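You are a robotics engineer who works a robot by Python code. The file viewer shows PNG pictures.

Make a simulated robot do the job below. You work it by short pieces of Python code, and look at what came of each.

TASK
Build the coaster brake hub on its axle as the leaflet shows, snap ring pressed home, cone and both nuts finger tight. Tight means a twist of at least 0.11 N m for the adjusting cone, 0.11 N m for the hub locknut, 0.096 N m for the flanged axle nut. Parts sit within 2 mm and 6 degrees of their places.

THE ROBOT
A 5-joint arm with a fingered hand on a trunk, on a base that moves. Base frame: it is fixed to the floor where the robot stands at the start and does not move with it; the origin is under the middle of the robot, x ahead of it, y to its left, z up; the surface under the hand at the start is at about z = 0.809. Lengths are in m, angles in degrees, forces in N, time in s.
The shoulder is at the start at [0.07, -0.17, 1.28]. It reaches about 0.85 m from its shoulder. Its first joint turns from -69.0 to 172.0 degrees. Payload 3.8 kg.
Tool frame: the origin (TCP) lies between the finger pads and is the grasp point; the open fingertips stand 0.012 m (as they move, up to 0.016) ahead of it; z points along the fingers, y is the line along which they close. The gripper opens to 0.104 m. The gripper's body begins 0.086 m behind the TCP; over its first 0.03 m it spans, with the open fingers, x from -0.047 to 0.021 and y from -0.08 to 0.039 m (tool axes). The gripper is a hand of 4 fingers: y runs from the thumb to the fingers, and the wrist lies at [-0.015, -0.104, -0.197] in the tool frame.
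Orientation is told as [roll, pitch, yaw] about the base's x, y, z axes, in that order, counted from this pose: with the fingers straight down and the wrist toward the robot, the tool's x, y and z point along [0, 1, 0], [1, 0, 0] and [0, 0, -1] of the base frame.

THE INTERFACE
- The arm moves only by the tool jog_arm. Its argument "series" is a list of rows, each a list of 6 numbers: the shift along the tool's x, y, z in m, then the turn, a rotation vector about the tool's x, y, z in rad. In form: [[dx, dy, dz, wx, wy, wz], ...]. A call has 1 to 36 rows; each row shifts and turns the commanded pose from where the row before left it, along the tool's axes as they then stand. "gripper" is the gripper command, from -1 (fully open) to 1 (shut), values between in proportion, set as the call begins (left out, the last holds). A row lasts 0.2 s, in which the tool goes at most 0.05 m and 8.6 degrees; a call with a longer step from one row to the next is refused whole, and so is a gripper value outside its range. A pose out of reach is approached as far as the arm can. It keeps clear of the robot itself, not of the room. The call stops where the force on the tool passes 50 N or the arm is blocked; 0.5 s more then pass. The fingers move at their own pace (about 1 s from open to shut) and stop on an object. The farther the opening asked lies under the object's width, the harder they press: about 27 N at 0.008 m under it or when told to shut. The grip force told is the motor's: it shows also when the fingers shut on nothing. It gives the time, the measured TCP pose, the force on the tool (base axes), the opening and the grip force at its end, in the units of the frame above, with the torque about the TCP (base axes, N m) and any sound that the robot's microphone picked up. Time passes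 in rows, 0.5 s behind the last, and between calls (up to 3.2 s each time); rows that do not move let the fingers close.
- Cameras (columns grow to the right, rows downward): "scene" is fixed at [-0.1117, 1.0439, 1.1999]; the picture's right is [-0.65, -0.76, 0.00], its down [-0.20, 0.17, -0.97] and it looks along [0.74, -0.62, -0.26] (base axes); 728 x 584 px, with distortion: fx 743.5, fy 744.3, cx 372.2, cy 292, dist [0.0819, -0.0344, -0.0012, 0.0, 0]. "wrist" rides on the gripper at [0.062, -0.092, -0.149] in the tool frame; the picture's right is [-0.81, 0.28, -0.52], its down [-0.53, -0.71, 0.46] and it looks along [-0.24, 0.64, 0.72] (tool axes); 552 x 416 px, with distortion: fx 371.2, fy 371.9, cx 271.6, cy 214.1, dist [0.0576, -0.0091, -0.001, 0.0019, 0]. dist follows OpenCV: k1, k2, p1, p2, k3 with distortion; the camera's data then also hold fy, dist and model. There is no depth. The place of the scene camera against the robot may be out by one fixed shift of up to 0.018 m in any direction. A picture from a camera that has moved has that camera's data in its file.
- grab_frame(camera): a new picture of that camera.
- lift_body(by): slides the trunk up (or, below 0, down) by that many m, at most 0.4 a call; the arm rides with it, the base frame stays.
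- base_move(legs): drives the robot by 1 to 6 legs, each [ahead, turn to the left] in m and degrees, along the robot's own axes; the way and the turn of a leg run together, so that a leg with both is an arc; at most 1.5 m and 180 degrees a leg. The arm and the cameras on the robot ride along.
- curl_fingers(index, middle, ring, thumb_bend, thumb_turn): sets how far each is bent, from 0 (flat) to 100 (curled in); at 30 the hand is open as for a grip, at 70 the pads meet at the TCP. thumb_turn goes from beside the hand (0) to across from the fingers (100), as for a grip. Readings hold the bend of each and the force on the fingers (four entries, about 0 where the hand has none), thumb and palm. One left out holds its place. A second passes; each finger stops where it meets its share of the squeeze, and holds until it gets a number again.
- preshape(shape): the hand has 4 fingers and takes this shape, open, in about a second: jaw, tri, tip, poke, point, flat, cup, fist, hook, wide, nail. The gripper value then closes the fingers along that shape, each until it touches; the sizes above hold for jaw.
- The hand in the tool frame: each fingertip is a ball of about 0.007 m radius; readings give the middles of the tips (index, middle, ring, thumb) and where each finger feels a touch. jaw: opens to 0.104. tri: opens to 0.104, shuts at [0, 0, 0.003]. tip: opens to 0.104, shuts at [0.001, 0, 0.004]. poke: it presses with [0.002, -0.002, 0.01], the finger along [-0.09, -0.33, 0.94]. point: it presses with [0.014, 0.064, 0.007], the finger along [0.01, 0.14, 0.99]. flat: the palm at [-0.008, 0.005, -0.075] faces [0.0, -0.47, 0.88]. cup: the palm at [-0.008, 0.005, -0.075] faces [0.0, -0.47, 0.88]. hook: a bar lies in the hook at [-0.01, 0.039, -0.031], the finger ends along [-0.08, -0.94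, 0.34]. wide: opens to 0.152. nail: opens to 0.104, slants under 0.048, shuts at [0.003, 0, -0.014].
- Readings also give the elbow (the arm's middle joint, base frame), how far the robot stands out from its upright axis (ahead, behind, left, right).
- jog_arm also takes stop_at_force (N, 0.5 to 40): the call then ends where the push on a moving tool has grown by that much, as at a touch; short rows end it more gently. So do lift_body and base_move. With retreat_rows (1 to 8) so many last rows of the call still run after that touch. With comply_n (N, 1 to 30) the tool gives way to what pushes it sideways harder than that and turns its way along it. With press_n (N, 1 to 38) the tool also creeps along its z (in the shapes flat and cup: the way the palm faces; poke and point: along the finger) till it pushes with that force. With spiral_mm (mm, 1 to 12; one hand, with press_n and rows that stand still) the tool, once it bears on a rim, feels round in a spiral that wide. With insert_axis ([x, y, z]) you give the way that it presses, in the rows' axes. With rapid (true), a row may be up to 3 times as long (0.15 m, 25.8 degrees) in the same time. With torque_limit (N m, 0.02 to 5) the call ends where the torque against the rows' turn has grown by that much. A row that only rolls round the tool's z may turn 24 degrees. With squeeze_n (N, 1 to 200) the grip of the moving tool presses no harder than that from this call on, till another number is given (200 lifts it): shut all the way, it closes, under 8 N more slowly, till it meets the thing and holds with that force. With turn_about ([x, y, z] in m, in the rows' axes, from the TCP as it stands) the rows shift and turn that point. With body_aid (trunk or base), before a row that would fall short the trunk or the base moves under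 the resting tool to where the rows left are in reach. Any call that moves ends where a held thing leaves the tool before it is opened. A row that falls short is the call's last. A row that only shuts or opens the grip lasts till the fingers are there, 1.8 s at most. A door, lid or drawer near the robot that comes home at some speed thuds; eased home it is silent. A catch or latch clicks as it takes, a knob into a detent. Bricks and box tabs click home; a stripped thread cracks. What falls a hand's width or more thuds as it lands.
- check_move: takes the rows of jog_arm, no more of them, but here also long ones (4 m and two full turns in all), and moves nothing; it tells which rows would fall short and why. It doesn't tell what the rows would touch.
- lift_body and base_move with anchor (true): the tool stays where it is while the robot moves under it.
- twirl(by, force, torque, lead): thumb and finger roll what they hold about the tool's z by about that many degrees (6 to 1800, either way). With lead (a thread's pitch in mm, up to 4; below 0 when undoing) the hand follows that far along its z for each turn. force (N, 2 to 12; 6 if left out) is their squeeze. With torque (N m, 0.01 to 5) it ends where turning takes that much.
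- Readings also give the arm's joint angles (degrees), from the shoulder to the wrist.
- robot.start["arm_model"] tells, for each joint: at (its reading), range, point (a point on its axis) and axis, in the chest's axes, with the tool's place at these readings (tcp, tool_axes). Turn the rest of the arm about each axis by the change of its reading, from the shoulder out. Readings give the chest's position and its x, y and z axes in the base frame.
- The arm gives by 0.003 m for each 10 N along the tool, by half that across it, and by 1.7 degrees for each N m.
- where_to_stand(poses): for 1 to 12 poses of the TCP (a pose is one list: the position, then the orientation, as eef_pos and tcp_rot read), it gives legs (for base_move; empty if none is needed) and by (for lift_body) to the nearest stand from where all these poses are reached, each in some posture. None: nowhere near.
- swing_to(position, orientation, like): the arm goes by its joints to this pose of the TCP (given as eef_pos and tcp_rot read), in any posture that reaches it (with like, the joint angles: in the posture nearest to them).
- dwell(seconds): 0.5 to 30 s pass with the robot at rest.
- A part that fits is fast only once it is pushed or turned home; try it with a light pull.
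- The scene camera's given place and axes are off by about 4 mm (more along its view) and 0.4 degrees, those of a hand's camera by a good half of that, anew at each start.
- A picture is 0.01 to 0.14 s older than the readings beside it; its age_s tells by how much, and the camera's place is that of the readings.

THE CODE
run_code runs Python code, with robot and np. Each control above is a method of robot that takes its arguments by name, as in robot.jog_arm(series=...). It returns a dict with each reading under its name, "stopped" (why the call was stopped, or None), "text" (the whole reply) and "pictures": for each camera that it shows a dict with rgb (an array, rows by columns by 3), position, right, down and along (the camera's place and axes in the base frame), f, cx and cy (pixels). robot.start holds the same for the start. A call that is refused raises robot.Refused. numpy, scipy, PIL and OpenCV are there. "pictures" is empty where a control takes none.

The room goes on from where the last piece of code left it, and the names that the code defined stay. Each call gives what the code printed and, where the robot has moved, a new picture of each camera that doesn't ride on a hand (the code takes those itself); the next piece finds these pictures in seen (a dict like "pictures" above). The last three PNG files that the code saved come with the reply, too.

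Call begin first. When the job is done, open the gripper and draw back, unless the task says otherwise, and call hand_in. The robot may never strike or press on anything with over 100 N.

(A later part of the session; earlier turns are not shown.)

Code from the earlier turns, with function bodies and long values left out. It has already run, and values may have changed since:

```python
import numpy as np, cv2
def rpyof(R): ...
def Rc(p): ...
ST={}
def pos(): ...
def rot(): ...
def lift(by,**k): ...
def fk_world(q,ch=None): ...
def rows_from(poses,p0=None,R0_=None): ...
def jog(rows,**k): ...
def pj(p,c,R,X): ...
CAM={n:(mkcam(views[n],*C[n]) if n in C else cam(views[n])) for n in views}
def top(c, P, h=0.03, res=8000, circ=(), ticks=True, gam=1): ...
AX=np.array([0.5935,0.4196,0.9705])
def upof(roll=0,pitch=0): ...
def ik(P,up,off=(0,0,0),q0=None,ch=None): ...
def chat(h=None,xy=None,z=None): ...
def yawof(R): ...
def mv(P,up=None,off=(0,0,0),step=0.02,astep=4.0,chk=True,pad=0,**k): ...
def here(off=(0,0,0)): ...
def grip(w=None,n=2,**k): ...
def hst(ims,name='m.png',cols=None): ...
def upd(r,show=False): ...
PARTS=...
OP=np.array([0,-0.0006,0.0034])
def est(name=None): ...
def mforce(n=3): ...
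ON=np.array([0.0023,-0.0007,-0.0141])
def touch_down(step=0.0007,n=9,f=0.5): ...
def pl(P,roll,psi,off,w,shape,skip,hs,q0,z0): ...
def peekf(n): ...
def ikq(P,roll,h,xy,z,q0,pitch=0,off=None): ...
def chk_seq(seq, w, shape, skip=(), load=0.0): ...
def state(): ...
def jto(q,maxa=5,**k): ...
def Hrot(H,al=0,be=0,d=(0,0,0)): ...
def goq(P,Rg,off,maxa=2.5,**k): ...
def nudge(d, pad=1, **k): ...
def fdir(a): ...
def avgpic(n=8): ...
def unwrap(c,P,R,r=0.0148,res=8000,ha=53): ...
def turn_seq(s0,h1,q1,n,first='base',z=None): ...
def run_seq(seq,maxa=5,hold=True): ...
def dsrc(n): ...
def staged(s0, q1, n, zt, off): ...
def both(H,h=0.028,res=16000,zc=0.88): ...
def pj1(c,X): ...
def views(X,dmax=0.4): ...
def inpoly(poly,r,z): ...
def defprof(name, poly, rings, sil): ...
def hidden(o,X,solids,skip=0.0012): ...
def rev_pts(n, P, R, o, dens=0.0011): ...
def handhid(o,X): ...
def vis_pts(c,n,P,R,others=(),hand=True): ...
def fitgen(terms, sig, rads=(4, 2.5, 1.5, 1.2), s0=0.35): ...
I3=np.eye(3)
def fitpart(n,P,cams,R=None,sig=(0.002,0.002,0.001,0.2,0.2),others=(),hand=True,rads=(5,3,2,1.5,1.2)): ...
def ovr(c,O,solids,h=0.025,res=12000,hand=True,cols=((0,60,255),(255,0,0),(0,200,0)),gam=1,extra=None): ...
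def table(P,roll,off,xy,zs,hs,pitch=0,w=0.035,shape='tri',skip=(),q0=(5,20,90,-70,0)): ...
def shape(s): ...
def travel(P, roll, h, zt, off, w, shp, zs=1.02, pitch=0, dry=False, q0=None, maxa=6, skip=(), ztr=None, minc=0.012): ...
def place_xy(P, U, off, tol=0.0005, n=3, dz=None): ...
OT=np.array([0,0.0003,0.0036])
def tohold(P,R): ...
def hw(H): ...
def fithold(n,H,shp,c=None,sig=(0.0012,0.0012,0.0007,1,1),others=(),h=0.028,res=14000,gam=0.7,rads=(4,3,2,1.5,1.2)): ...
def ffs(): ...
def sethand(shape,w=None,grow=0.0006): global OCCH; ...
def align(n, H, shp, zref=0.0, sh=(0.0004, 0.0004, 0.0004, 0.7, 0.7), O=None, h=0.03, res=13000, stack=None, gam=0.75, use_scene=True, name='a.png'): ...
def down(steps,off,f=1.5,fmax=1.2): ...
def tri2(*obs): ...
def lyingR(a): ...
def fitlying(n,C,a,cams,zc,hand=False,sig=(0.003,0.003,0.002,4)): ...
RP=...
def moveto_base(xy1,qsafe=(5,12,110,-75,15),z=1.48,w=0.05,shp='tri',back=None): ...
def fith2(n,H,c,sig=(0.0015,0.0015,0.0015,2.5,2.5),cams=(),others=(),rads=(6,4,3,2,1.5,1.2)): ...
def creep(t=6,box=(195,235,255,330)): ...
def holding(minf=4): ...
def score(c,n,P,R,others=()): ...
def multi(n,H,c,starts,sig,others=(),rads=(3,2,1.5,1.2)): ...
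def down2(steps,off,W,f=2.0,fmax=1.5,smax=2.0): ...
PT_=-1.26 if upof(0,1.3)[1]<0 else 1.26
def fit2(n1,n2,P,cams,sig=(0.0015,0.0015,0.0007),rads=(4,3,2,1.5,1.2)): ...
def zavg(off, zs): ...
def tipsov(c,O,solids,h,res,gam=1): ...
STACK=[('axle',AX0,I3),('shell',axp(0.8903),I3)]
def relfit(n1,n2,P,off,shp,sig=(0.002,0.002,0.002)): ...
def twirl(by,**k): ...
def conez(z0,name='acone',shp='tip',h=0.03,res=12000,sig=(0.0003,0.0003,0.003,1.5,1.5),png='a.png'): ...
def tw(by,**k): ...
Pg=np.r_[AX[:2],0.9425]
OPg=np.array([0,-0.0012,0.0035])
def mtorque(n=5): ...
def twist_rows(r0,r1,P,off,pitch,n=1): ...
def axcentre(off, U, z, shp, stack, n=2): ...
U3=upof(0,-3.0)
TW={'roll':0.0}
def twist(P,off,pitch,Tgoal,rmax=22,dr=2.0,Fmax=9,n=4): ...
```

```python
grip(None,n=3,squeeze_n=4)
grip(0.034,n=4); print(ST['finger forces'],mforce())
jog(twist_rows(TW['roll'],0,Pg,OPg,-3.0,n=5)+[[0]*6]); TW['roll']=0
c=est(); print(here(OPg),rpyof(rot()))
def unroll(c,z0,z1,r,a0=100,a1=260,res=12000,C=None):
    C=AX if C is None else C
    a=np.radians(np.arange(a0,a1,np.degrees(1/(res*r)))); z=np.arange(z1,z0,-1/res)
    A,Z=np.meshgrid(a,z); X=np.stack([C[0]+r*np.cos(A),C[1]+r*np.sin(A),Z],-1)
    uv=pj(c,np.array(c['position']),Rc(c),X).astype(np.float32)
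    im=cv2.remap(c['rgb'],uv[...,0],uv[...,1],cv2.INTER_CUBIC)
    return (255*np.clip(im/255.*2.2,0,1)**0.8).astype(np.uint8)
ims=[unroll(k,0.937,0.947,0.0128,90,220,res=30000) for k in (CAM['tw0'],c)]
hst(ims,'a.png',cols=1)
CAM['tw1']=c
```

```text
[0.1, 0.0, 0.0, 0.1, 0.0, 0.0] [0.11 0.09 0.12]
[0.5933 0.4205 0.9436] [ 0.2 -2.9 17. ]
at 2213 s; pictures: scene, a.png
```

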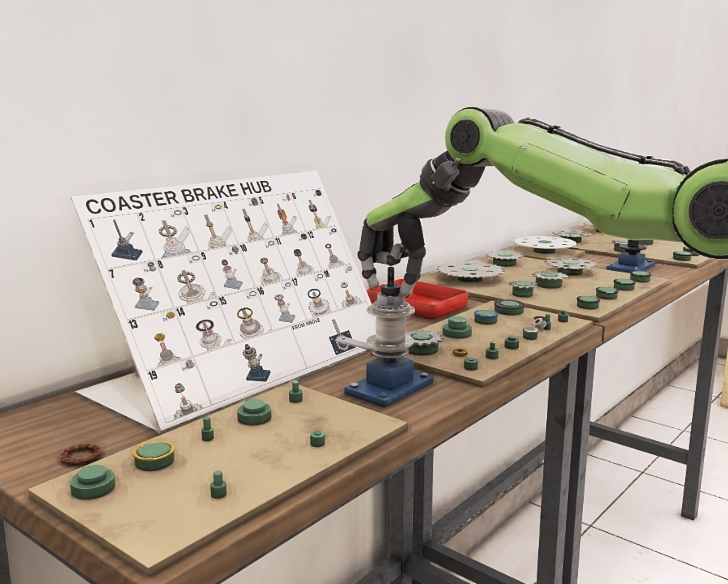

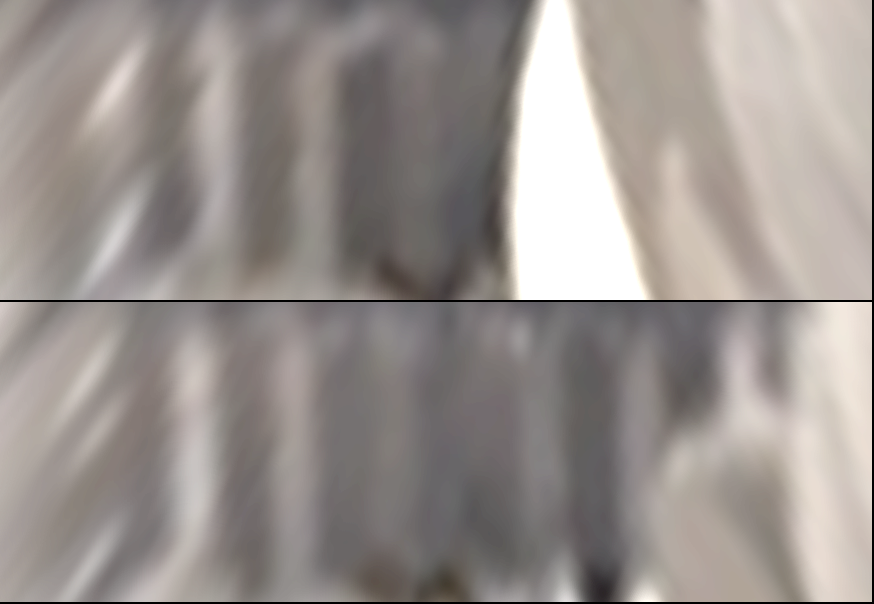

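```python
def twist(P,off,pitch,Tgoal,rmax=22,dr=2.0,Fmax=9,n=4,pics=None):
    log=[]
    while TW['roll']<rmax-1e-6:
        rows=twist_rows(TW['roll'],TW['roll']+dr,P,off,pitch)
        r_=jog(rows+[[0]*6]); TW['roll']+=dr
        T,F=mtorque(n)
        lever=np.array(P)-pos(); Ta=T-np.cross(lever,F)
        if pics is not None: pics.append(est())
        print('roll %.1f psi %.1f Tz %.3f'%(TW['roll'],yawof(rot()),Ta[2]),'T',np.round(T,2),'F',np.round(F,1),ST['finger forces'][0],ST['finger forces'][4],np.round(np.array(ST['fingertips'])[[0,3]]*1e3,1).tolist(),np.round(here(off),4))
        log.append(Ta[2])
        if Ta[2]>=Tgoal or np.linalg.norm(F)>Fmax or r_['stopped']: break
        if max(log)>0.1 and Ta[2]<max(log)-0.05: break
    return log
nudge([-0.0001,-0.0007,-0.0005])
c=est(); print(here(OPg))
grip(None,n=6,squeeze_n=6); print(mforce(),ST['finger forces'],ST.get('touch'),ST['fingertips'])
grip(None,n=5,squeeze_n=22); print(mforce(),ST['finger forces'],ST.get('touch'),ST['fingertips'],ST['opening'])
print(mtorque())
pics=[est()]
log=twist(Pg,OPg,-3.0,0.165,rmax=12,dr=1.5,pics=pics,n=3)
hst([unroll(k,0.938,0.946,0.0128,90,200,res=20000) for k in [CAM['tw1']]+pics],'a.png',cols=1)
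```

```text
[0.5935 0.4191 0.9435]
[-1.24 -0.81 -0.23] [5.0, 0.0, 0.0, 0.0, 6.3, 0.1] [[0.0, 0.0115, 0.0034], None, None, [0.0001, -0.0132, 0.0029]] [[0.0007, 0.0168, 0.0038], [-0.0088, -0.0027, -0.0587], [-0.0252, -0.0038, -0.0657], [0.0004, -0.0188, 0.0035]]
[-1.43 -1.65  0.13] [19.1, 0.1, 0.0, 0.1, 21.5, 0.1] [[0.0019, 0.0134, 0.0037], None, None, [-0.0002, -0.0129, 0.0032]] [[0.0031, 0.0159, 0.0033], [-0.0084, -0.0022, -0.0589], [-0.0252, -0.0039, -0.0646], [0.0001, -0.0172, 0.0022]] 0.0197
(array([-0.01 ,  0.018, -0.002]), array([-1.422, -2.03 , -0.048]))
roll 1.5 psi 15.0 Tz 0.068 T [0.   0.04 0.07] F [-1.9 -1.6 -0.1] 19.5 20.6 [[1.4, 16.0, 4.1], [2.8, -17.0, 3.0]] [0.5929 0.4203 0.943 ]
roll 3.0 psi 12.6 Tz 0.069 T [0.01 0.05 0.06] F [-2.   2.9 -0.2] 19.7 21.0 [[0.0, 16.2, 3.3], [0.6, -17.1, 3.4]] [0.5927 0.4219 0.9432]
roll 4.5 psi 10.5 Tz -0.002 T [ 0.01  0.03 -0.01] F [-2.8  3.8  0.1] 19.0 22.0 [[2.5, 15.0, 4.3], [0.6, -17.1, 3.4]] [0.5924 0.421  0.943 ]
roll 6.0 psi 8.6 Tz 0.081 T [-0.02  0.04  0.08] F [-2.2  4.8  0. ] 21.5 21.6 [[2.0, 14.6, 2.7], [0.6, -17.1, 3.4]] [0.5926 0.4215 0.9429]
roll 7.5 psi 6.6 Tz 0.067 T [0.   0.01 0.06] F [-1.7  7.1  0.1] 18.7 19.2 [[2.0, 14.6, 2.7], [3.7, -15.9, 2.7]] [0.593  0.4229 0.9426]
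roll 9.0 psi 4.5 Tz 0.004 T [0.01 0.01 0.01] F [-1.   9.2  0.1] 20.4 20.5 [[2.0, 14.6, 2.7], [2.6, -16.0, 3.2]] [0.5926 0.4234 0.9425]
at 2234 s; pictures: scene, a.png
```

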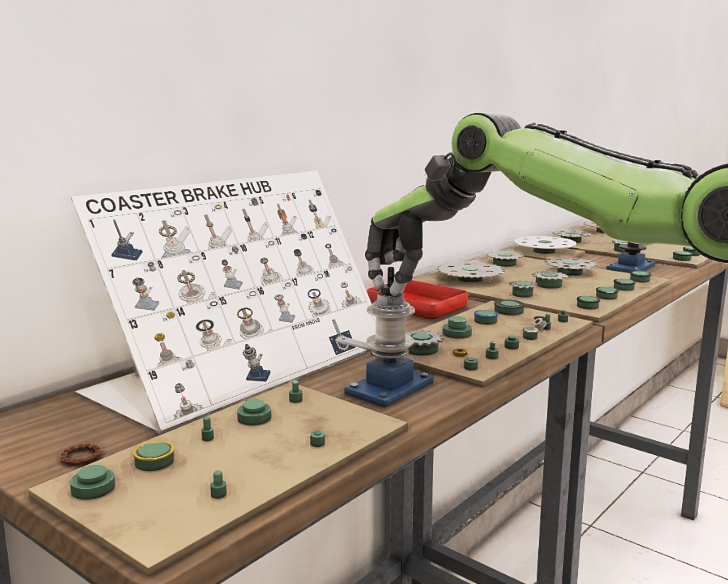

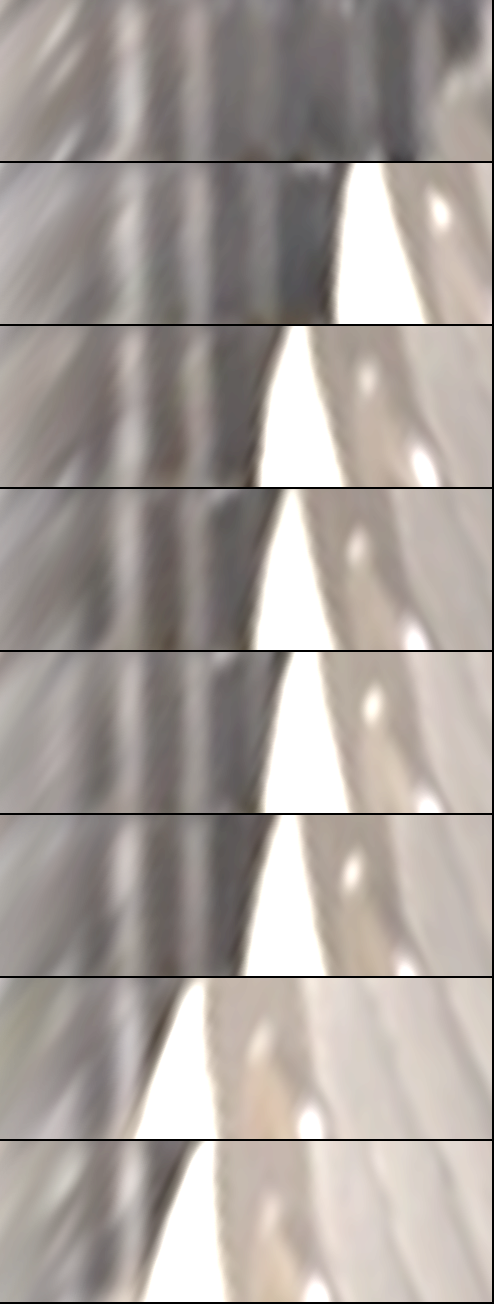

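```python
grip(None,n=3,squeeze_n=4)
grip(0.034,n=4); print(ST['finger forces'],mforce())
jog(twist_rows(TW['roll'],0,Pg,OPg,-3.0,n=5)+[[0]*6]); TW['roll']=0
c=est(); print(here(OPg),rpyof(rot()))
CAM['tw2']=c
P,R=conez(0.945,png='b.png'); print(here(OPg),here(OP))
hst([unroll(k,0.938,0.946,0.0128,90,220,res=25000) for k in [CAM['tw0'],CAM['tw1'],CAM['tw2']]],'a.png',cols=1)
```

```text
[0.1, 0.0, 0.0, 0.0, 0.0, 0.0] [0.01 0.08 0.05]
[0.5936 0.4196 0.9429] [ 0.3 -2.9 16.8]
acone [0.5935 0.4195 0.9454] d [-0.  -0.1  0.4] sd [0.29 0.1  0.41] tilt [1.  1.7]
[0.5936 0.4196 0.9429] [0.5942 0.4197 0.943 ]
at 2239 s; pictures: scene, b.png, a.png
```

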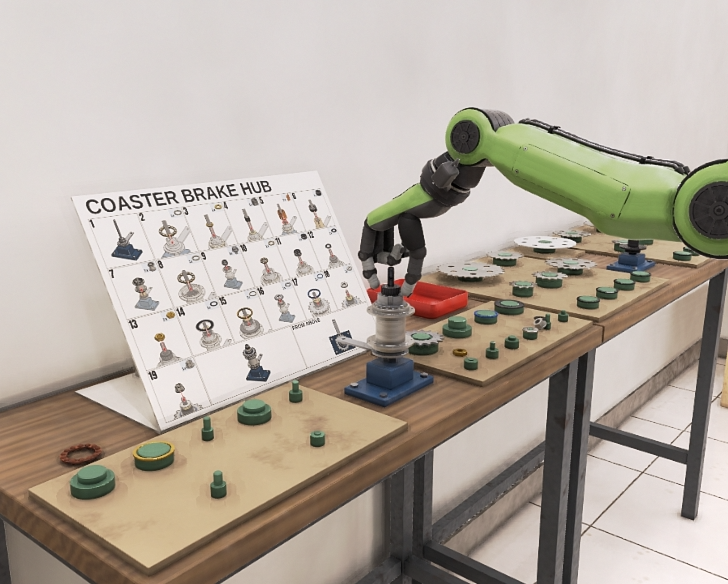

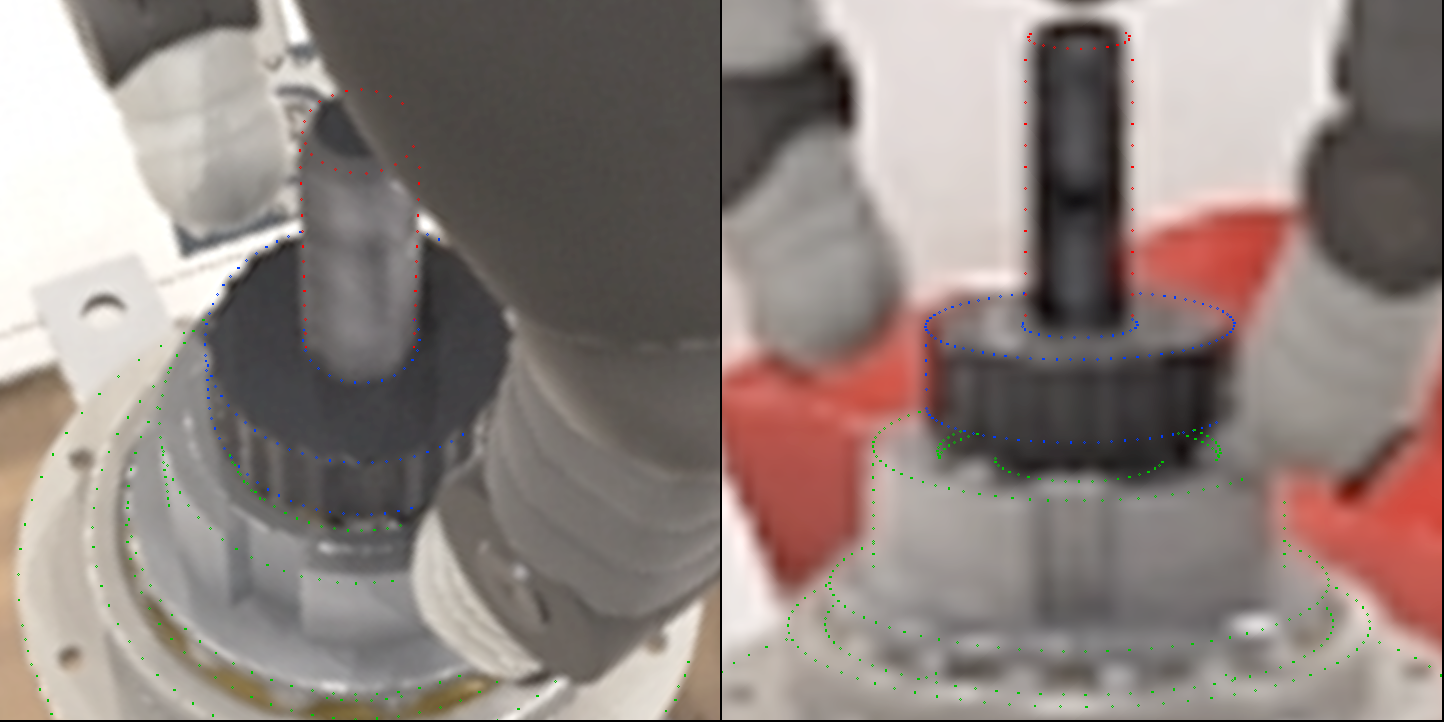

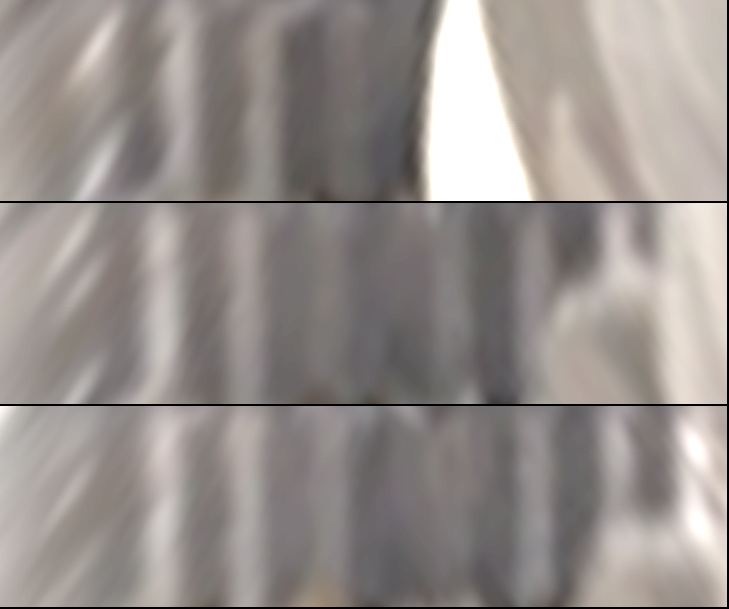

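```python
r=tw(45,force=12,lead=0.1)
grip(0.034,n=3)
c=est(); CAM['tw3']=c; print(here(OPg),rpyof(rot()))
hst([unroll(k,0.938,0.946,0.0128,90,220,res=25000) for k in [CAM['tw1'],CAM['tw2'],CAM['tw3']]],'a.png',cols=1)
```

```text
STOPPED: it turns too hard, or the strokes slip, at about 0.09 N m
{'stopped': 'it turns too hard, or the strokes slip, at about 0.09 N m', 'time': 2246.4, 'eef_pos': [0.5933, 0.4201, 0.9453], 'ft_force': [0.4, 0.0, 0.4], 'mean force': [-0.35, 0.06, 0.06], 'ft_torque': [0.02, -0.03, 0.02], 'opening': 0.0283, 'grip_force': 0.0, 'bend': [59.0, 93.0, 95.0, 61.0, 100.0], 'finger forces': [0.1, 0.0, 0.0, 0.0, 0.0, 0.0], 'fingertips': [[0.005, 0.0211, 0.0043], [-0.0086, -0.0014, -0.0469], [-0.0249, -0.0075, -0.0566], [-0.0058, -0.0219, 0.0041]], 'fingers rolled': 37.0, 'strokes': 2}
[0.5933 0.4192 0.9426] [ 0.4 -2.9 16.7]
at 2247 s; pictures: scene, a.png
```

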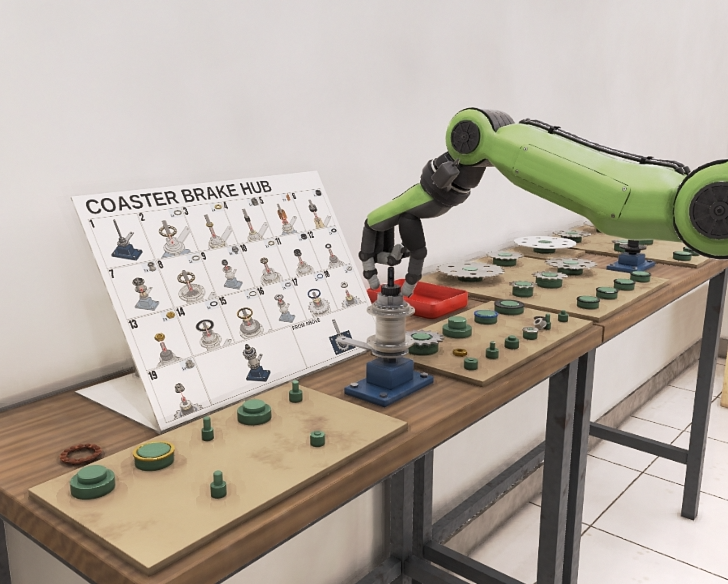

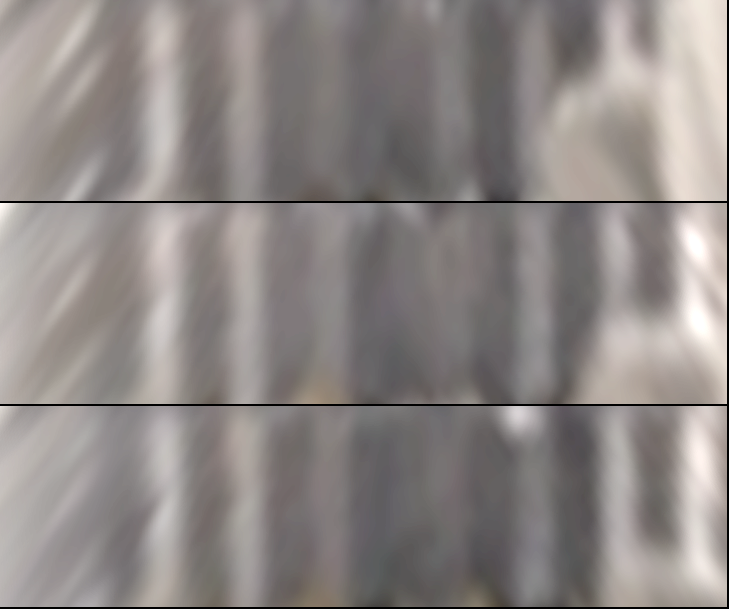

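```python
lift(0.045,stop_at_force=3)
shape('tri'); grip(0.036,n=3)
OTg=np.array([0,-0.0005,0.0038]); PTg=-2.3
TW['roll']=-3.0
Ug=upof(TW['roll'],PTg)
mv(np.r_[AX[:2],0.985],Ug,OTg,1)
c=place_xy(np.r_[AX[:2],0.985],Ug,OTg); print(here(OTg))
m=zavg(OTg,[0.02,0.01,0.005,0.004])
P,R=conez(0.945,shp='tri'); print(here(OTg),ST['fingertips'])
```

```text
[0.5934 0.4198 0.9855]
avg [0.5934 0.4193 0.9465] [0.3 0.2 0.3]
acone [0.5935 0.4197 0.9453] d [0.  0.1 0.3] sd [0.28 0.1  0.4 ] tilt [-0.2  0.9]
[0.5929 0.4194 0.9461] [[0.0084, 0.0255, 0.0041], [-0.0092, 0.0246, 0.0039], [-0.0255, -0.0074, -0.0554], [0.0, -0.026, 0.0031]]
at 2261 s; pictures: scene, a.png
```

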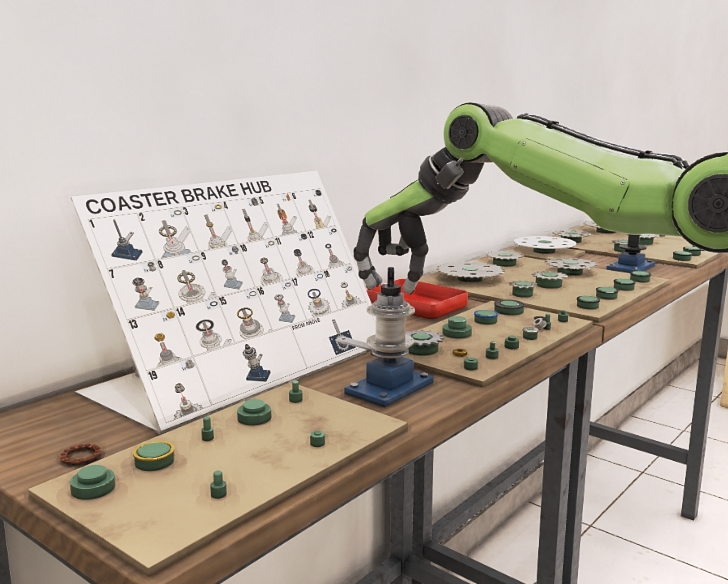

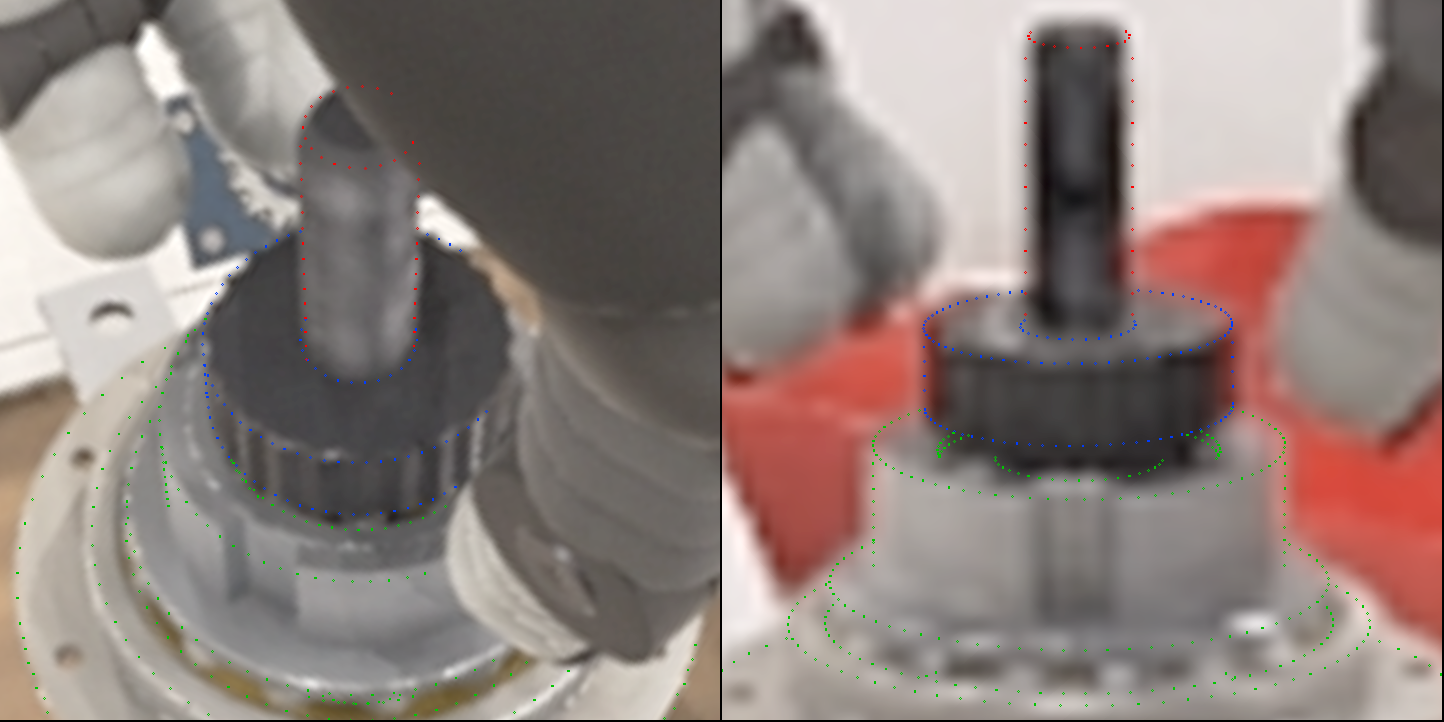

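```python
lift(-0.0034,stop_at_force=2); print(mforce(),ST['finger forces']); CAM['tw4']=est(); print(here(OTg))
grip(None,n=6,squeeze_n=6); print(mforce(),ST['finger forces'],ST.get('touch'),ST['fingertips'])
grip(None,n=5,squeeze_n=18); print(mforce(),ST['finger forces'],ST.get('touch'),ST['fingertips'],ST['opening'])
print(mtorque())
def twist(P,off,pitch,Tgoal,rmax=22,dr=2.0,Fmax=9,n=4,pics=None):
    log=[]
    while TW['roll']<rmax-1e-6:
        rows=twist_rows(TW['roll'],TW['roll']+dr,P,off,pitch)
        r_=jog(rows+[[0]*6]); TW['roll']+=dr; T0=r_['ft_torque'][2]
        T,F=mtorque(n)
        lever=np.array(P)-pos(); Ta=T-np.cross(lever,F)
        if pics is not None: pics.append(est())
        print('roll %.1f psi %.1f Tz %.3f (%.2f)'%(TW['roll'],yawof(rot()),Ta[2],T0),'T',np.round(T,2),'F',np.round(F,1),ST['finger forces'][:2],ST['finger forces'][4],np.round(np.array(ST['fingertips'])[[0,1,3]]*1e3,1).tolist())
        log.append(Ta[2])
        if Ta[2]>=Tgoal or np.linalg.norm(F)>Fmax or r_['stopped']: break
        if max(log)>0.1 and Ta[2]<max(log)-0.05: break
    return log
pics=[est()]
log=twist(Pg,OTg,PTg,0.165,rmax=9,dr=1.5,pics=pics,n=3)
print(ST.get('touch'))
hst([unroll(k,0.938,0.946,0.0128,90,200,res=20000) for k in [CAM['tw4']]+pics],'a.png',cols=1)
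```

```text
[ 0.24 -0.26 -0.03] [0.0, 0.0, 0.0, 0.0, 0.0, 0.0]
[0.5931 0.4195 0.9427]
[0.05 0.3  0.06] [1.6, 2.3, 0.0, 0.1, 3.7, 0.0] [[0.0059, 0.0107, 0.0036], [-0.0058, 0.0119, 0.0038], None, [0.0004, -0.0121, 0.0031]] [[0.0093, 0.0155, 0.0041], [-0.0099, 0.0163, 0.0038], [-0.0247, -0.005, -0.0641], [-0.0004, -0.0177, 0.0029]]
[ 0.13 -0.23 -0.14] [6.5, 6.6, 0.1, 0.0, 12.9, 0.0] [[0.0067, 0.0113, 0.0042], [-0.0068, 0.0112, 0.0037], None, [0.0004, -0.0121, 0.0027]] [[0.0087, 0.0157, 0.0044], [-0.0105, 0.0149, 0.0032], [-0.0247, -0.0047, -0.0661], [0.0003, -0.0168, 0.0035]] 0.018
(array([-0.002, -0.006,  0.002]), array([ 0.34 , -0.206, -0.032]))
roll -1.5 psi 19.6 Tz 0.053 (0.03) T [-0.   -0.02  0.05] F [0.2 2.3 0.3] [9.6, 8.1] 16.2 [[9.7, 13.5, 4.7], [-8.8, 14.4, 3.9], [0.3, -16.8, 3.5]]
roll 0.0 psi 17.5 Tz 0.044 (0.06) T [-0.01  0.01  0.04] F [-0.6  2.8  0.2] [9.4, 8.4] 15.9 [[9.7, 13.5, 4.7], [-8.8, 14.4, 3.9], [0.3, -16.8, 3.5]]
roll 1.5 psi 15.3 Tz 0.048 (0.06) T [-0.02  0.    0.05] F [-0.4  3.1  0.3] [10.7, 10.6] 16.4 [[8.5, 13.5, 4.3], [-8.8, 14.4, 3.9], [0.3, -16.8, 3.5]]
roll 3.0 psi 13.1 Tz 0.107 (0.09) T [-0.04 -0.02  0.11] F [1.3 2.5 0.1] [10.6, 11.6] 15.4 [[8.5, 13.5, 4.3], [-8.8, 14.4, 3.9], [0.5, -17.0, 3.4]]
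roll 4.5 psi 11.2 Tz 0.129 (0.11) T [-0.02 -0.01  0.13] F [0.2 2.8 0.4] [10.6, 12.2] 16.3 [[8.5, 13.5, 4.3], [-8.8, 14.4, 3.9], [0.5, -17.0, 3.4]]
roll 6.0 psi 9.1 Tz 0.149 (0.15) T [-0.04 -0.03  0.15] F [0.3 2.8 0.4] [10.1, 12.7] 16.7 [[8.5, 13.5, 4.3], [-8.8, 14.4, 3.9], [1.5, -17.2, 3.0]]
roll 7.5 psi 6.8 Tz 0.142 (0.15) T [-0.04 -0.07  0.15] F [-0.1  3.5  1.8] [10.3, 14.9] 17.4 [[8.5, 13.5, 4.3], [-8.9, 16.3, 4.5], [-0.8, -16.7, 2.9]]
roll 9.0 psi 4.7 Tz 0.174 (0.20) T [-0.02 -0.07  0.18] F [1.  4.5 0.3] [10.7, 14.0] 16.7 [[8.5, 13.5, 4.3], [-8.9, 16.3, 4.5], [-0.8, -16.7, 2.9]]
[[0.0052, 0.0116, 0.004], [-0.0079, 0.0121, 0.0053], None, [0.0005, -0.0121, 0.0032]]
at 2287 s; pictures: scene, a.png
```

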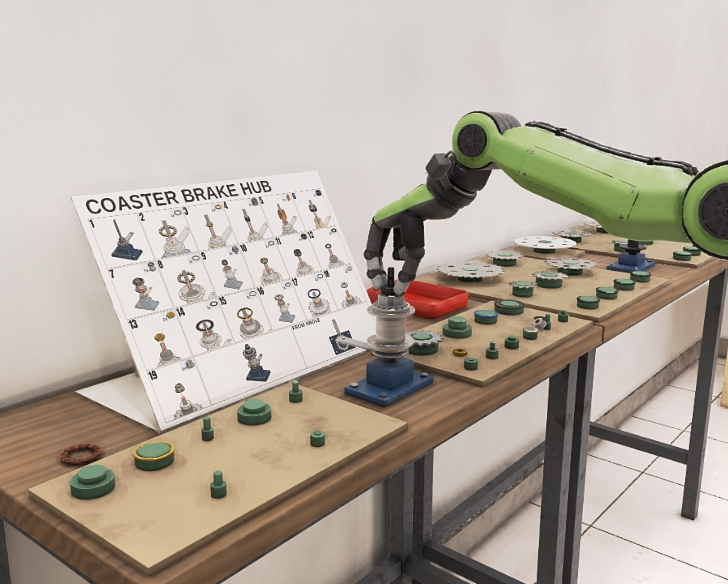

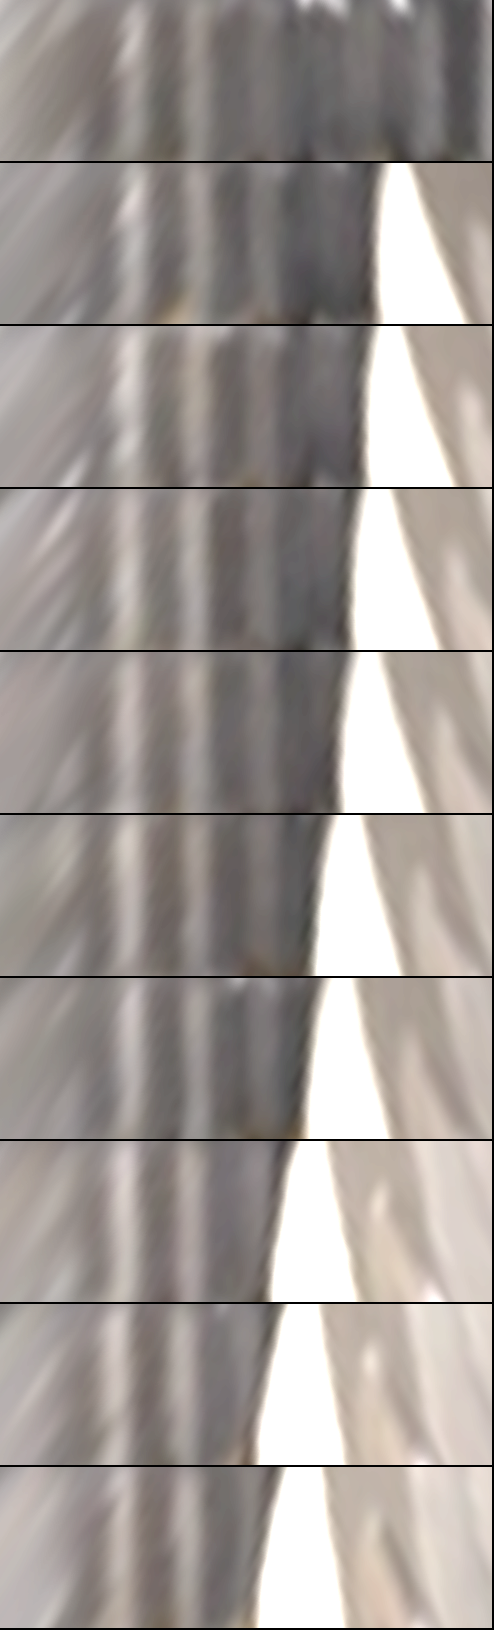

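```python
grip(None,n=3,squeeze_n=4)
grip(0.038,n=4); print(ST['finger forces'],mforce())
jog(twist_rows(TW['roll'],0,Pg,OTg,PTg,n=4)+[[0]*6]); TW['roll']=0
lift(0.02,stop_at_force=3)
P,R=conez(0.945,shp='tri',png='b.png')
lift(0.035,stop_at_force=3)
STACK.append(('acone',np.r_[AX[:2],0.9447],I3))
PARTS['hub3']=(AX[0],AX[1],0.013,0.945)
ims=[]
for n in ['bwasher','cap','fnut']:
    vs=views(RP[n]); print(n,vs)
    for d,k,uv in vs[:4]:
        ims.append(ovr(CAM[k],RP[n],[],0.032,7000))
hst(ims,'a.png',cols=4)
```

```text
[0.0, 0.0, 0.0, 0.0, 0.0, 0.0] [-0.22  0.    0.21]
acone [0.5934 0.4195 0.945 ] d [-0.1 -0.1  0. ] sd [0.28 0.1  0.45] tilt [0.5 0.7]
bwasher [(np.float64(0.288), 'r6', [224.0, 210.0]), (np.float64(0.298), 's6', [240.0, 242.0]), (np.float64(0.298), 's7', [187.0, 148.0]), (np.float64(0.329), 'c0', [230.0, 246.0]), (np.float64(0.336), 'r4', [321.0, 304.0]), (np.float64(0.355), 'c1', [337.0, 364.0]), (np.float64(0.358), 's5', [218.0, 253.0]), (np.float64(0.361), 't1', [275.0, 280.0]), (np.float64(0.378), 'r5', [371.0, 205.0]), (np.float64(0.38), 'ac1', [449.0, 307.0]), (np.float64(0.4), 't2', [313.0, 234.0])]
cap [(np.float64(0.304), 'r6', [191.0, 132.0]), (np.float64(0.323), 's6', [252.0, 168.0]), (np.float64(0.332), 's7', [191.0, 74.0]), (np.float64(0.341), 'r4', [304.0, 230.0]), (np.float64(0.346), 'r3', [304.0, 321.0]), (np.float64(0.352), 'c0', [241.0, 179.0]), (np.float64(0.368), 't1', [257.0, 214.0]), (np.float64(0.371), 'c1', [352.0, 292.0]), (np.float64(0.38), 's5', [229.0, 190.0]), (np.float64(0.4), 'ac1', [445.0, 237.0])]
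fnut [(np.float64(0.236), 'r6', [180.0, 263.0]), (np.float64(0.251), 's6', [167.0, 250.0]), (np.float64(0.253), 's7', [104.0, 149.0]), (np.float64(0.283), 'c0', [163.0, 255.0]), (np.float64(0.283), 'r4', [286.0, 353.0]), (np.float64(0.3), 'c1', [285.0, 376.0]), (np.float64(0.31), 't1', [239.0, 324.0]), (np.float64(0.314), 'ac1', [427.0, 323.0]), (np.float64(0.314), 'r5', [343.0, 222.0]), (np.float64(0.314), 's5', [155.0, 262.0]), (np.float64(0.341), 't2', [282.0, 257.0])]
at 2297 s; pictures: scene, b.png, a.png
```

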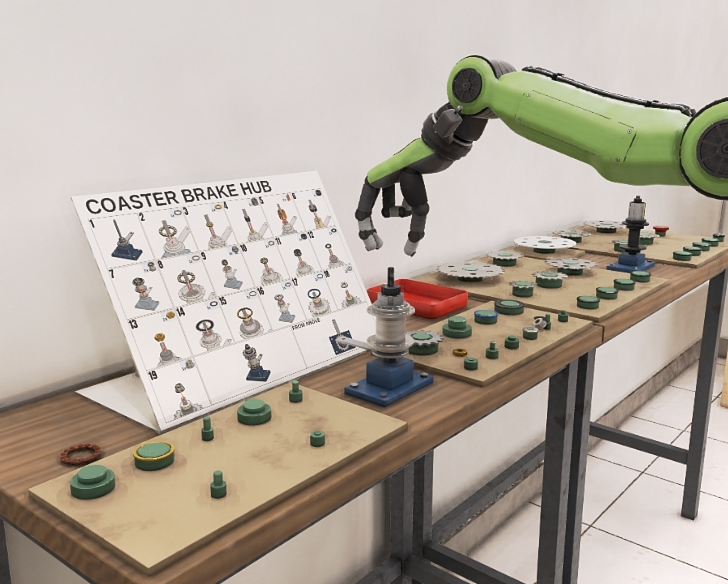

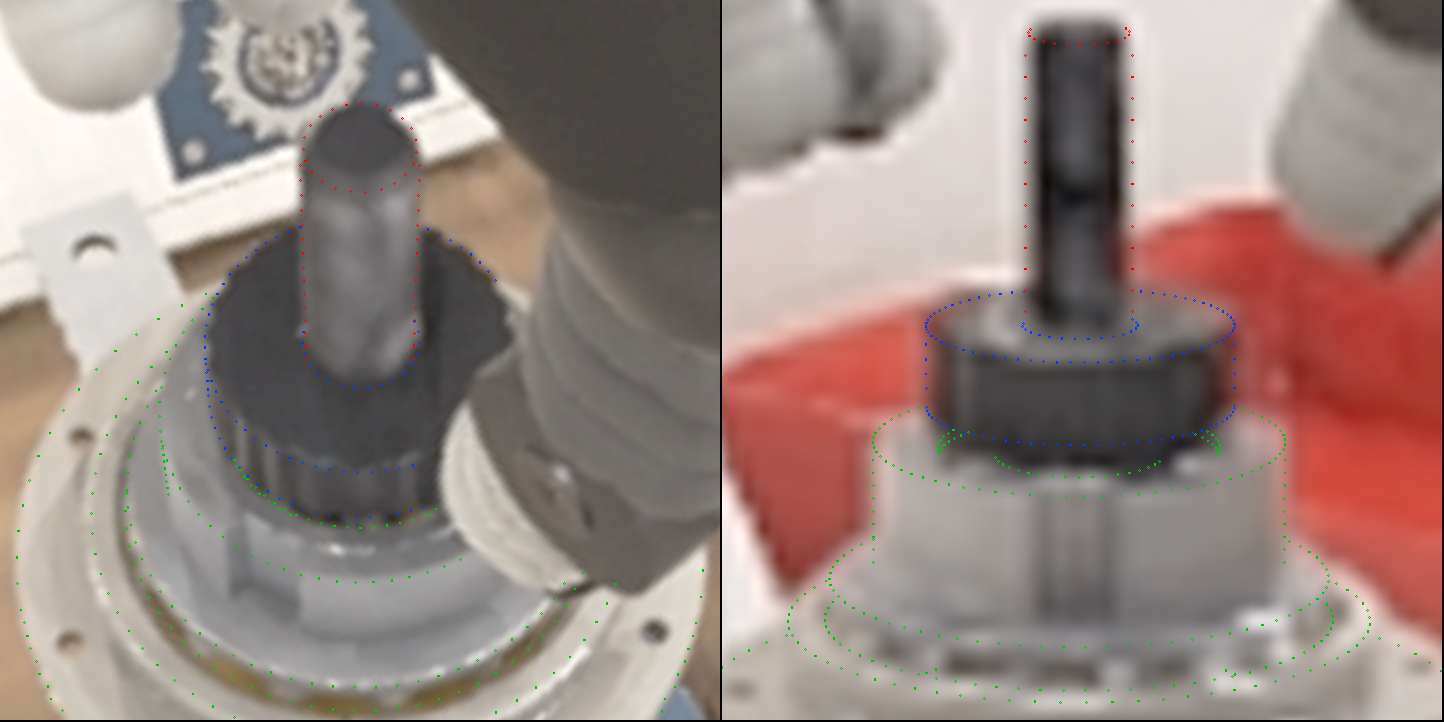

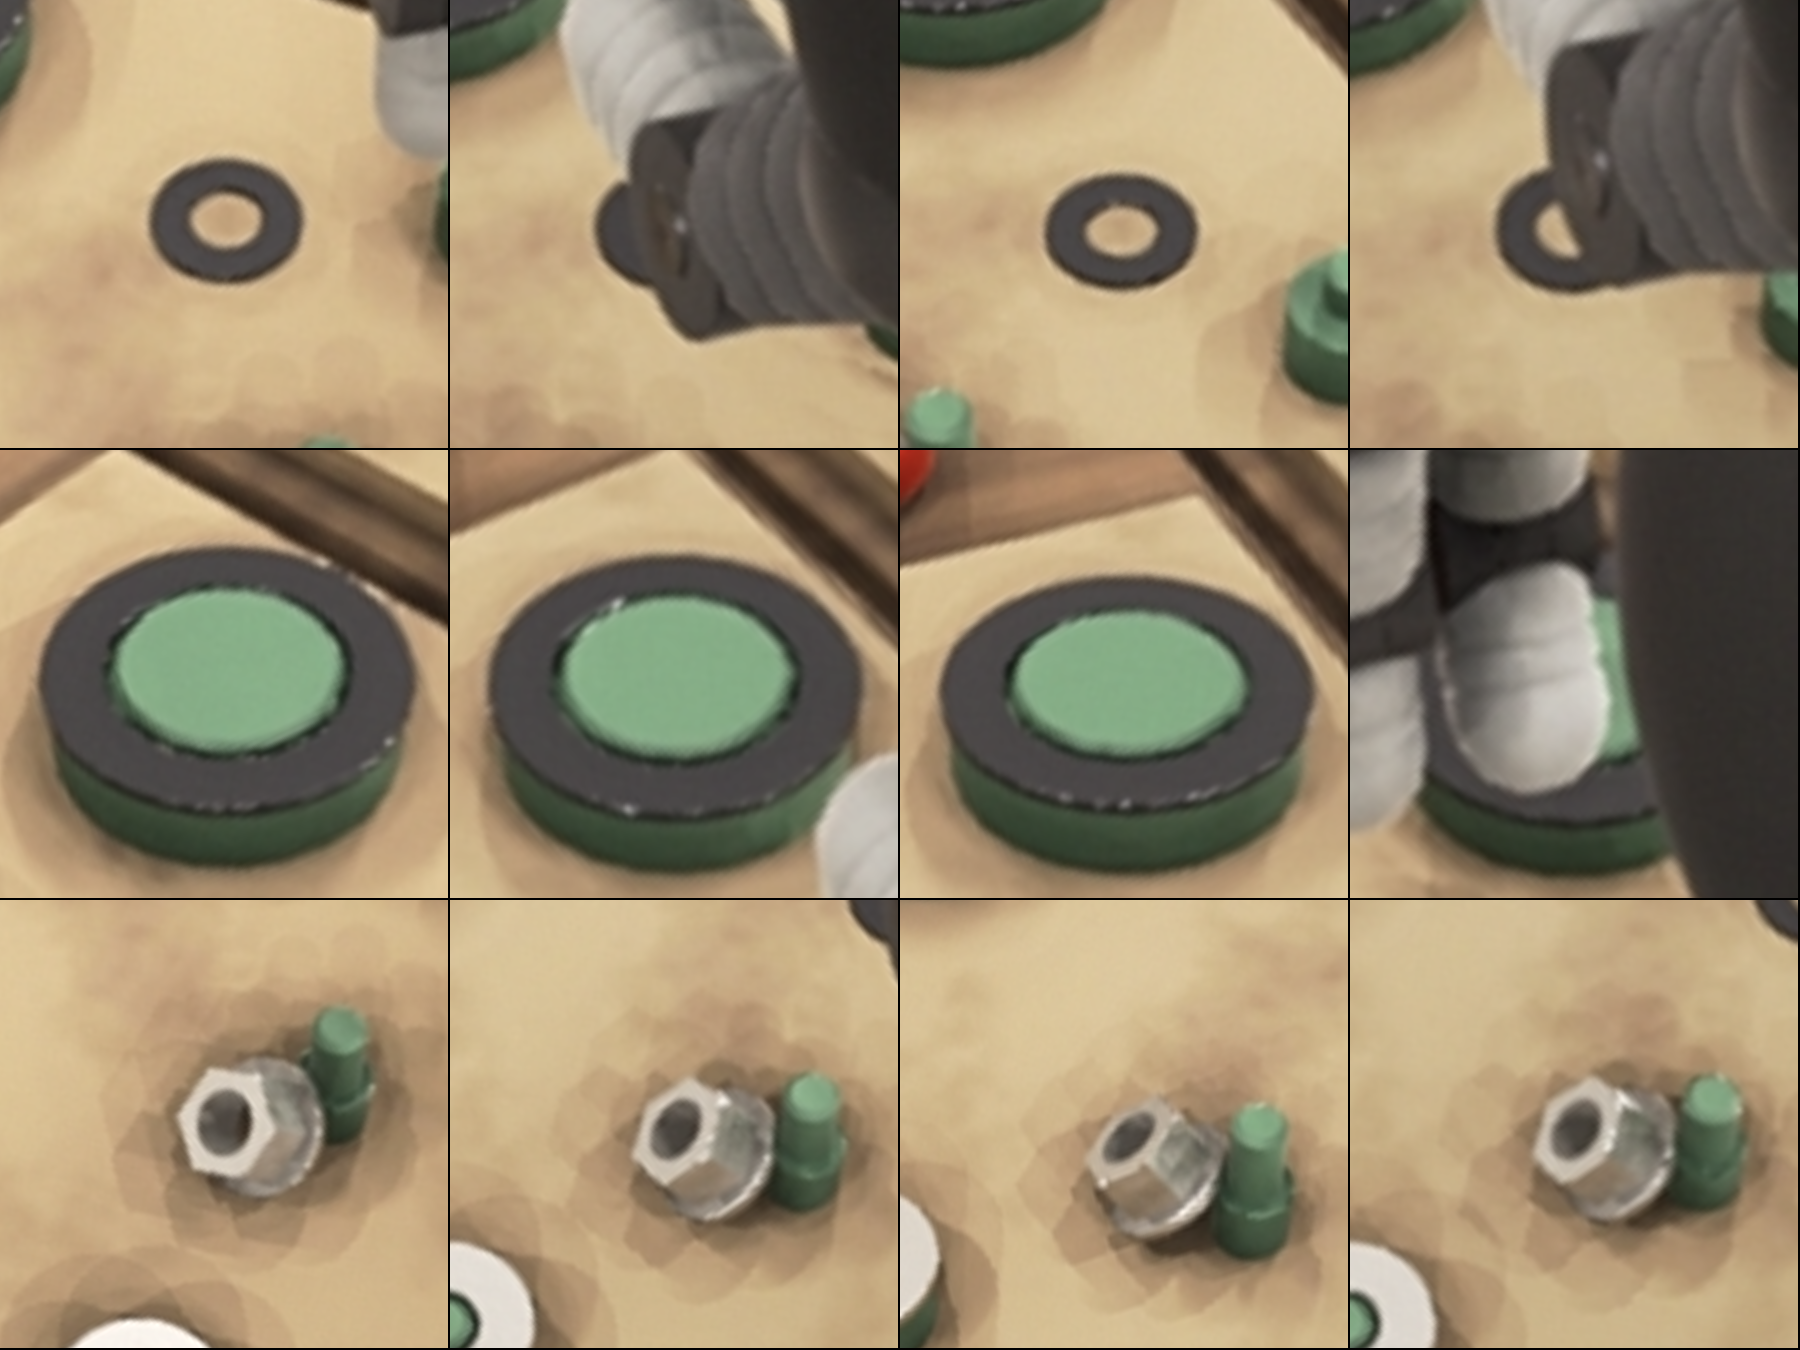

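```python
Pw=np.r_[RP['bwasher'][:2],0.818]
print(ON); dsrc('moveto_base')
table(Pw,0,ON,(0.005,0.426),[1.2,1.26,1.32],[-25,-15,-5,5,10.7],0,0.032,'nail')
print()
table(np.r_[RP['cap'][:2],0.824],0,OT,(0.005,0.426),[1.15,1.2,1.26],[-25,-15,-5,5],PT_,0.07,'tri',skip=('cap',))
hst([top(CAM[k],np.r_[RP['bwasher'][:2],0.815],0.08,4000) for k in ('r6','s7')],'a.png')
```

```text
[ 0.0023 -0.0007 -0.0141]
moveto_base : state () =>('h', 'xy'); =>('z0', 'q'); np array xy1 () xy - =>d; float np linalg norm d () () =>L; np degrees np arctan2 d 1 [] d 0 [] () () =>a; back ? abs a 20 - 180 + 360 % 180 - () 90 > =>back; back ? a 360 + 360 % 180 - =>('a', 'L'); neg =>L; np array qsafe float () =>qs; ('h', 'xy') ('z', 'q') ('h', 'xy') ('z', 'qs') ('a', 'xy') ('z', 'qs') a np array xy1 () ('z', 'qs') =>seq; chk_seq ('seq', 'w') shp () =>wst; =>zm; print ('a', 'L') wst zm () ; wst 0 [] 0.02 bool(>) ? ('z', 'z0') - 0.004 bool(>) ? lift ('z', 'z0') - () ; jto qs 7 () ; turn a () ; ST stopped [] ? base L 0 () ; brief () ;
z 1.20 h -25 psi -18 [57.0, -5.0, 31.0, -51.0, -4.0] m 18 (0.054, 'wrist-table') [(-5.4, 'index1', 'cap'), (-2.8, 'index0', 'cap')]
z 1.20 h -15 psi -24 [46.0, 6.0, 52.0, -62.0, 6.0] m 29 (0.054, 'wrist-table') [(-1.6, 'index1', 'cap'), (1.0, 'index0', 'cap')]
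z 1.20 h -5 psi -33 [39.0, 17.0, 64.0, -69.0, 22.0] m 40 (0.054, 'wrist-table') [(-1.6, 'thumb1', 'fpeg'), (0.4, 'thumb0', 'fpeg')]
z 1.20 h 5 psi -46 [31.0, 28.0, 71.0, -76.0, 42.0] m 39 (0.054, 'wrist-table') [(-2.8, 'thumb1', 'fpeg'), (-0.8, 'thumb0', 'fpeg')]
z 1.20 h 10 psi -57 [27.0, 34.0, 72.0, -82.0, 56.0] m 33 (0.054, 'wrist-table') [(1.2, 'thumb1', 'fnut'), (2.3, 'thumb1', 'fpeg')]
z 1.26 h -15 psi -24 [48.0, 5.0, 37.0, -48.0, 6.0] m 28 (0.054, 'wrist-table') [(-2.0, 'index1', 'cap'), (0.6, 'index0', 'cap')]
z 1.26 h -5 psi -32 [38.0, 16.0, 53.0, -57.0, 21.0] m 39 (0.054, 'wrist-table') [(-0.7, 'thumb1', 'fpeg'), (1.3, 'thumb0', 'fpeg')]
z 1.26 h 5 psi -42 [30.0, 26.0, 61.0, -64.0, 40.0] m 49 (0.054, 'wrist-table') [(-3.4, 'thumb1', 'fpeg'), (-1.4, 'thumb0', 'fpeg')]
z 1.26 h 10 psi -51 [25.0, 32.0, 64.0, -69.0, 53.0] m 46 (0.054, 'wrist-table') [(-0.8, 'thumb1', 'fpeg'), (1.2, 'thumb0', 'fpeg')]
z 1.32 h -5 psi -29 [42.0, 14.0, 33.0, -41.0, 18.0] m 31 (0.054, 'wrist-table') [(0.4, 'thumb1', 'fpeg'), (1.7, 'index1', 'cap')]
z 1.32 h 5 psi -38 [31.0, 24.0, 47.0, -49.0, 36.0] m 45 (0.054, 'wrist-table') [(-3.1, 'thumb1', 'fpeg'), (-1.1, 'thumb0', 'fpeg')]
z 1.32 h 10 psi -45 [26.0, 30.0, 51.0, -54.0, 48.0] m 49 (0.054, 'wrist-table') [(-3.0, 'thumb1', 'fpeg'), (-1.0, 'thumb0', 'fpeg')]

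z 1.15 h -15 psi -20 [66.0, 3.0, 28.0, -55.0, 2.0] m 26 (0.076, 'wrist-table') [(22.2, 'index0', 'leaflet'), (26.0, 'index1', 'leaflet')]
z 1.15 h -5 psi -27 [54.0, 14.0, 49.0, -67.0, 13.0] m 37 (0.076, 'wrist-table') [(23.9, 'index0', 'leaflet'), (27.7, 'index1', 'leaflet')]
z 1.15 h 5 psi -38 [46.0, 26.0, 60.0, -75.0, 29.0] m 40 (0.076, 'wrist-table') [(27.4, 'index0', 'leaflet'), (27.6, 'thumb0', 'snap')]
z 1.20 h -5 psi -27 [53.0, 14.0, 41.0, -58.0, 13.0] m 37 (0.076, 'wrist-table') [(23.8, 'index0', 'leaflet'), (27.5, 'index1', 'leaflet')]
z 1.20 h 5 psi -37 [44.0, 25.0, 54.0, -66.0, 29.0] m 48 (0.076, 'wrist-table') [(26.9, 'index0', 'leaflet'), (28.6, 'thumb0', 'snap')]
z 1.26 h -5 psi -25 [59.0, 13.0, 17.0, -39.0, 11.0] m 15 (0.076, 'wrist-table') [(23.3, 'index0', 'leaflet'), (27.0, 'index1', 'leaflet')]
z 1.26 h 5 psi -34 [44.0, 24.0, 42.0, -54.0, 28.0] m 40 (0.076, 'wrist-table') [(26.1, 'index0', 'leaflet'), (29.8, 'index1', 'leaflet')]
at 2297 s; pictures: a.png
```

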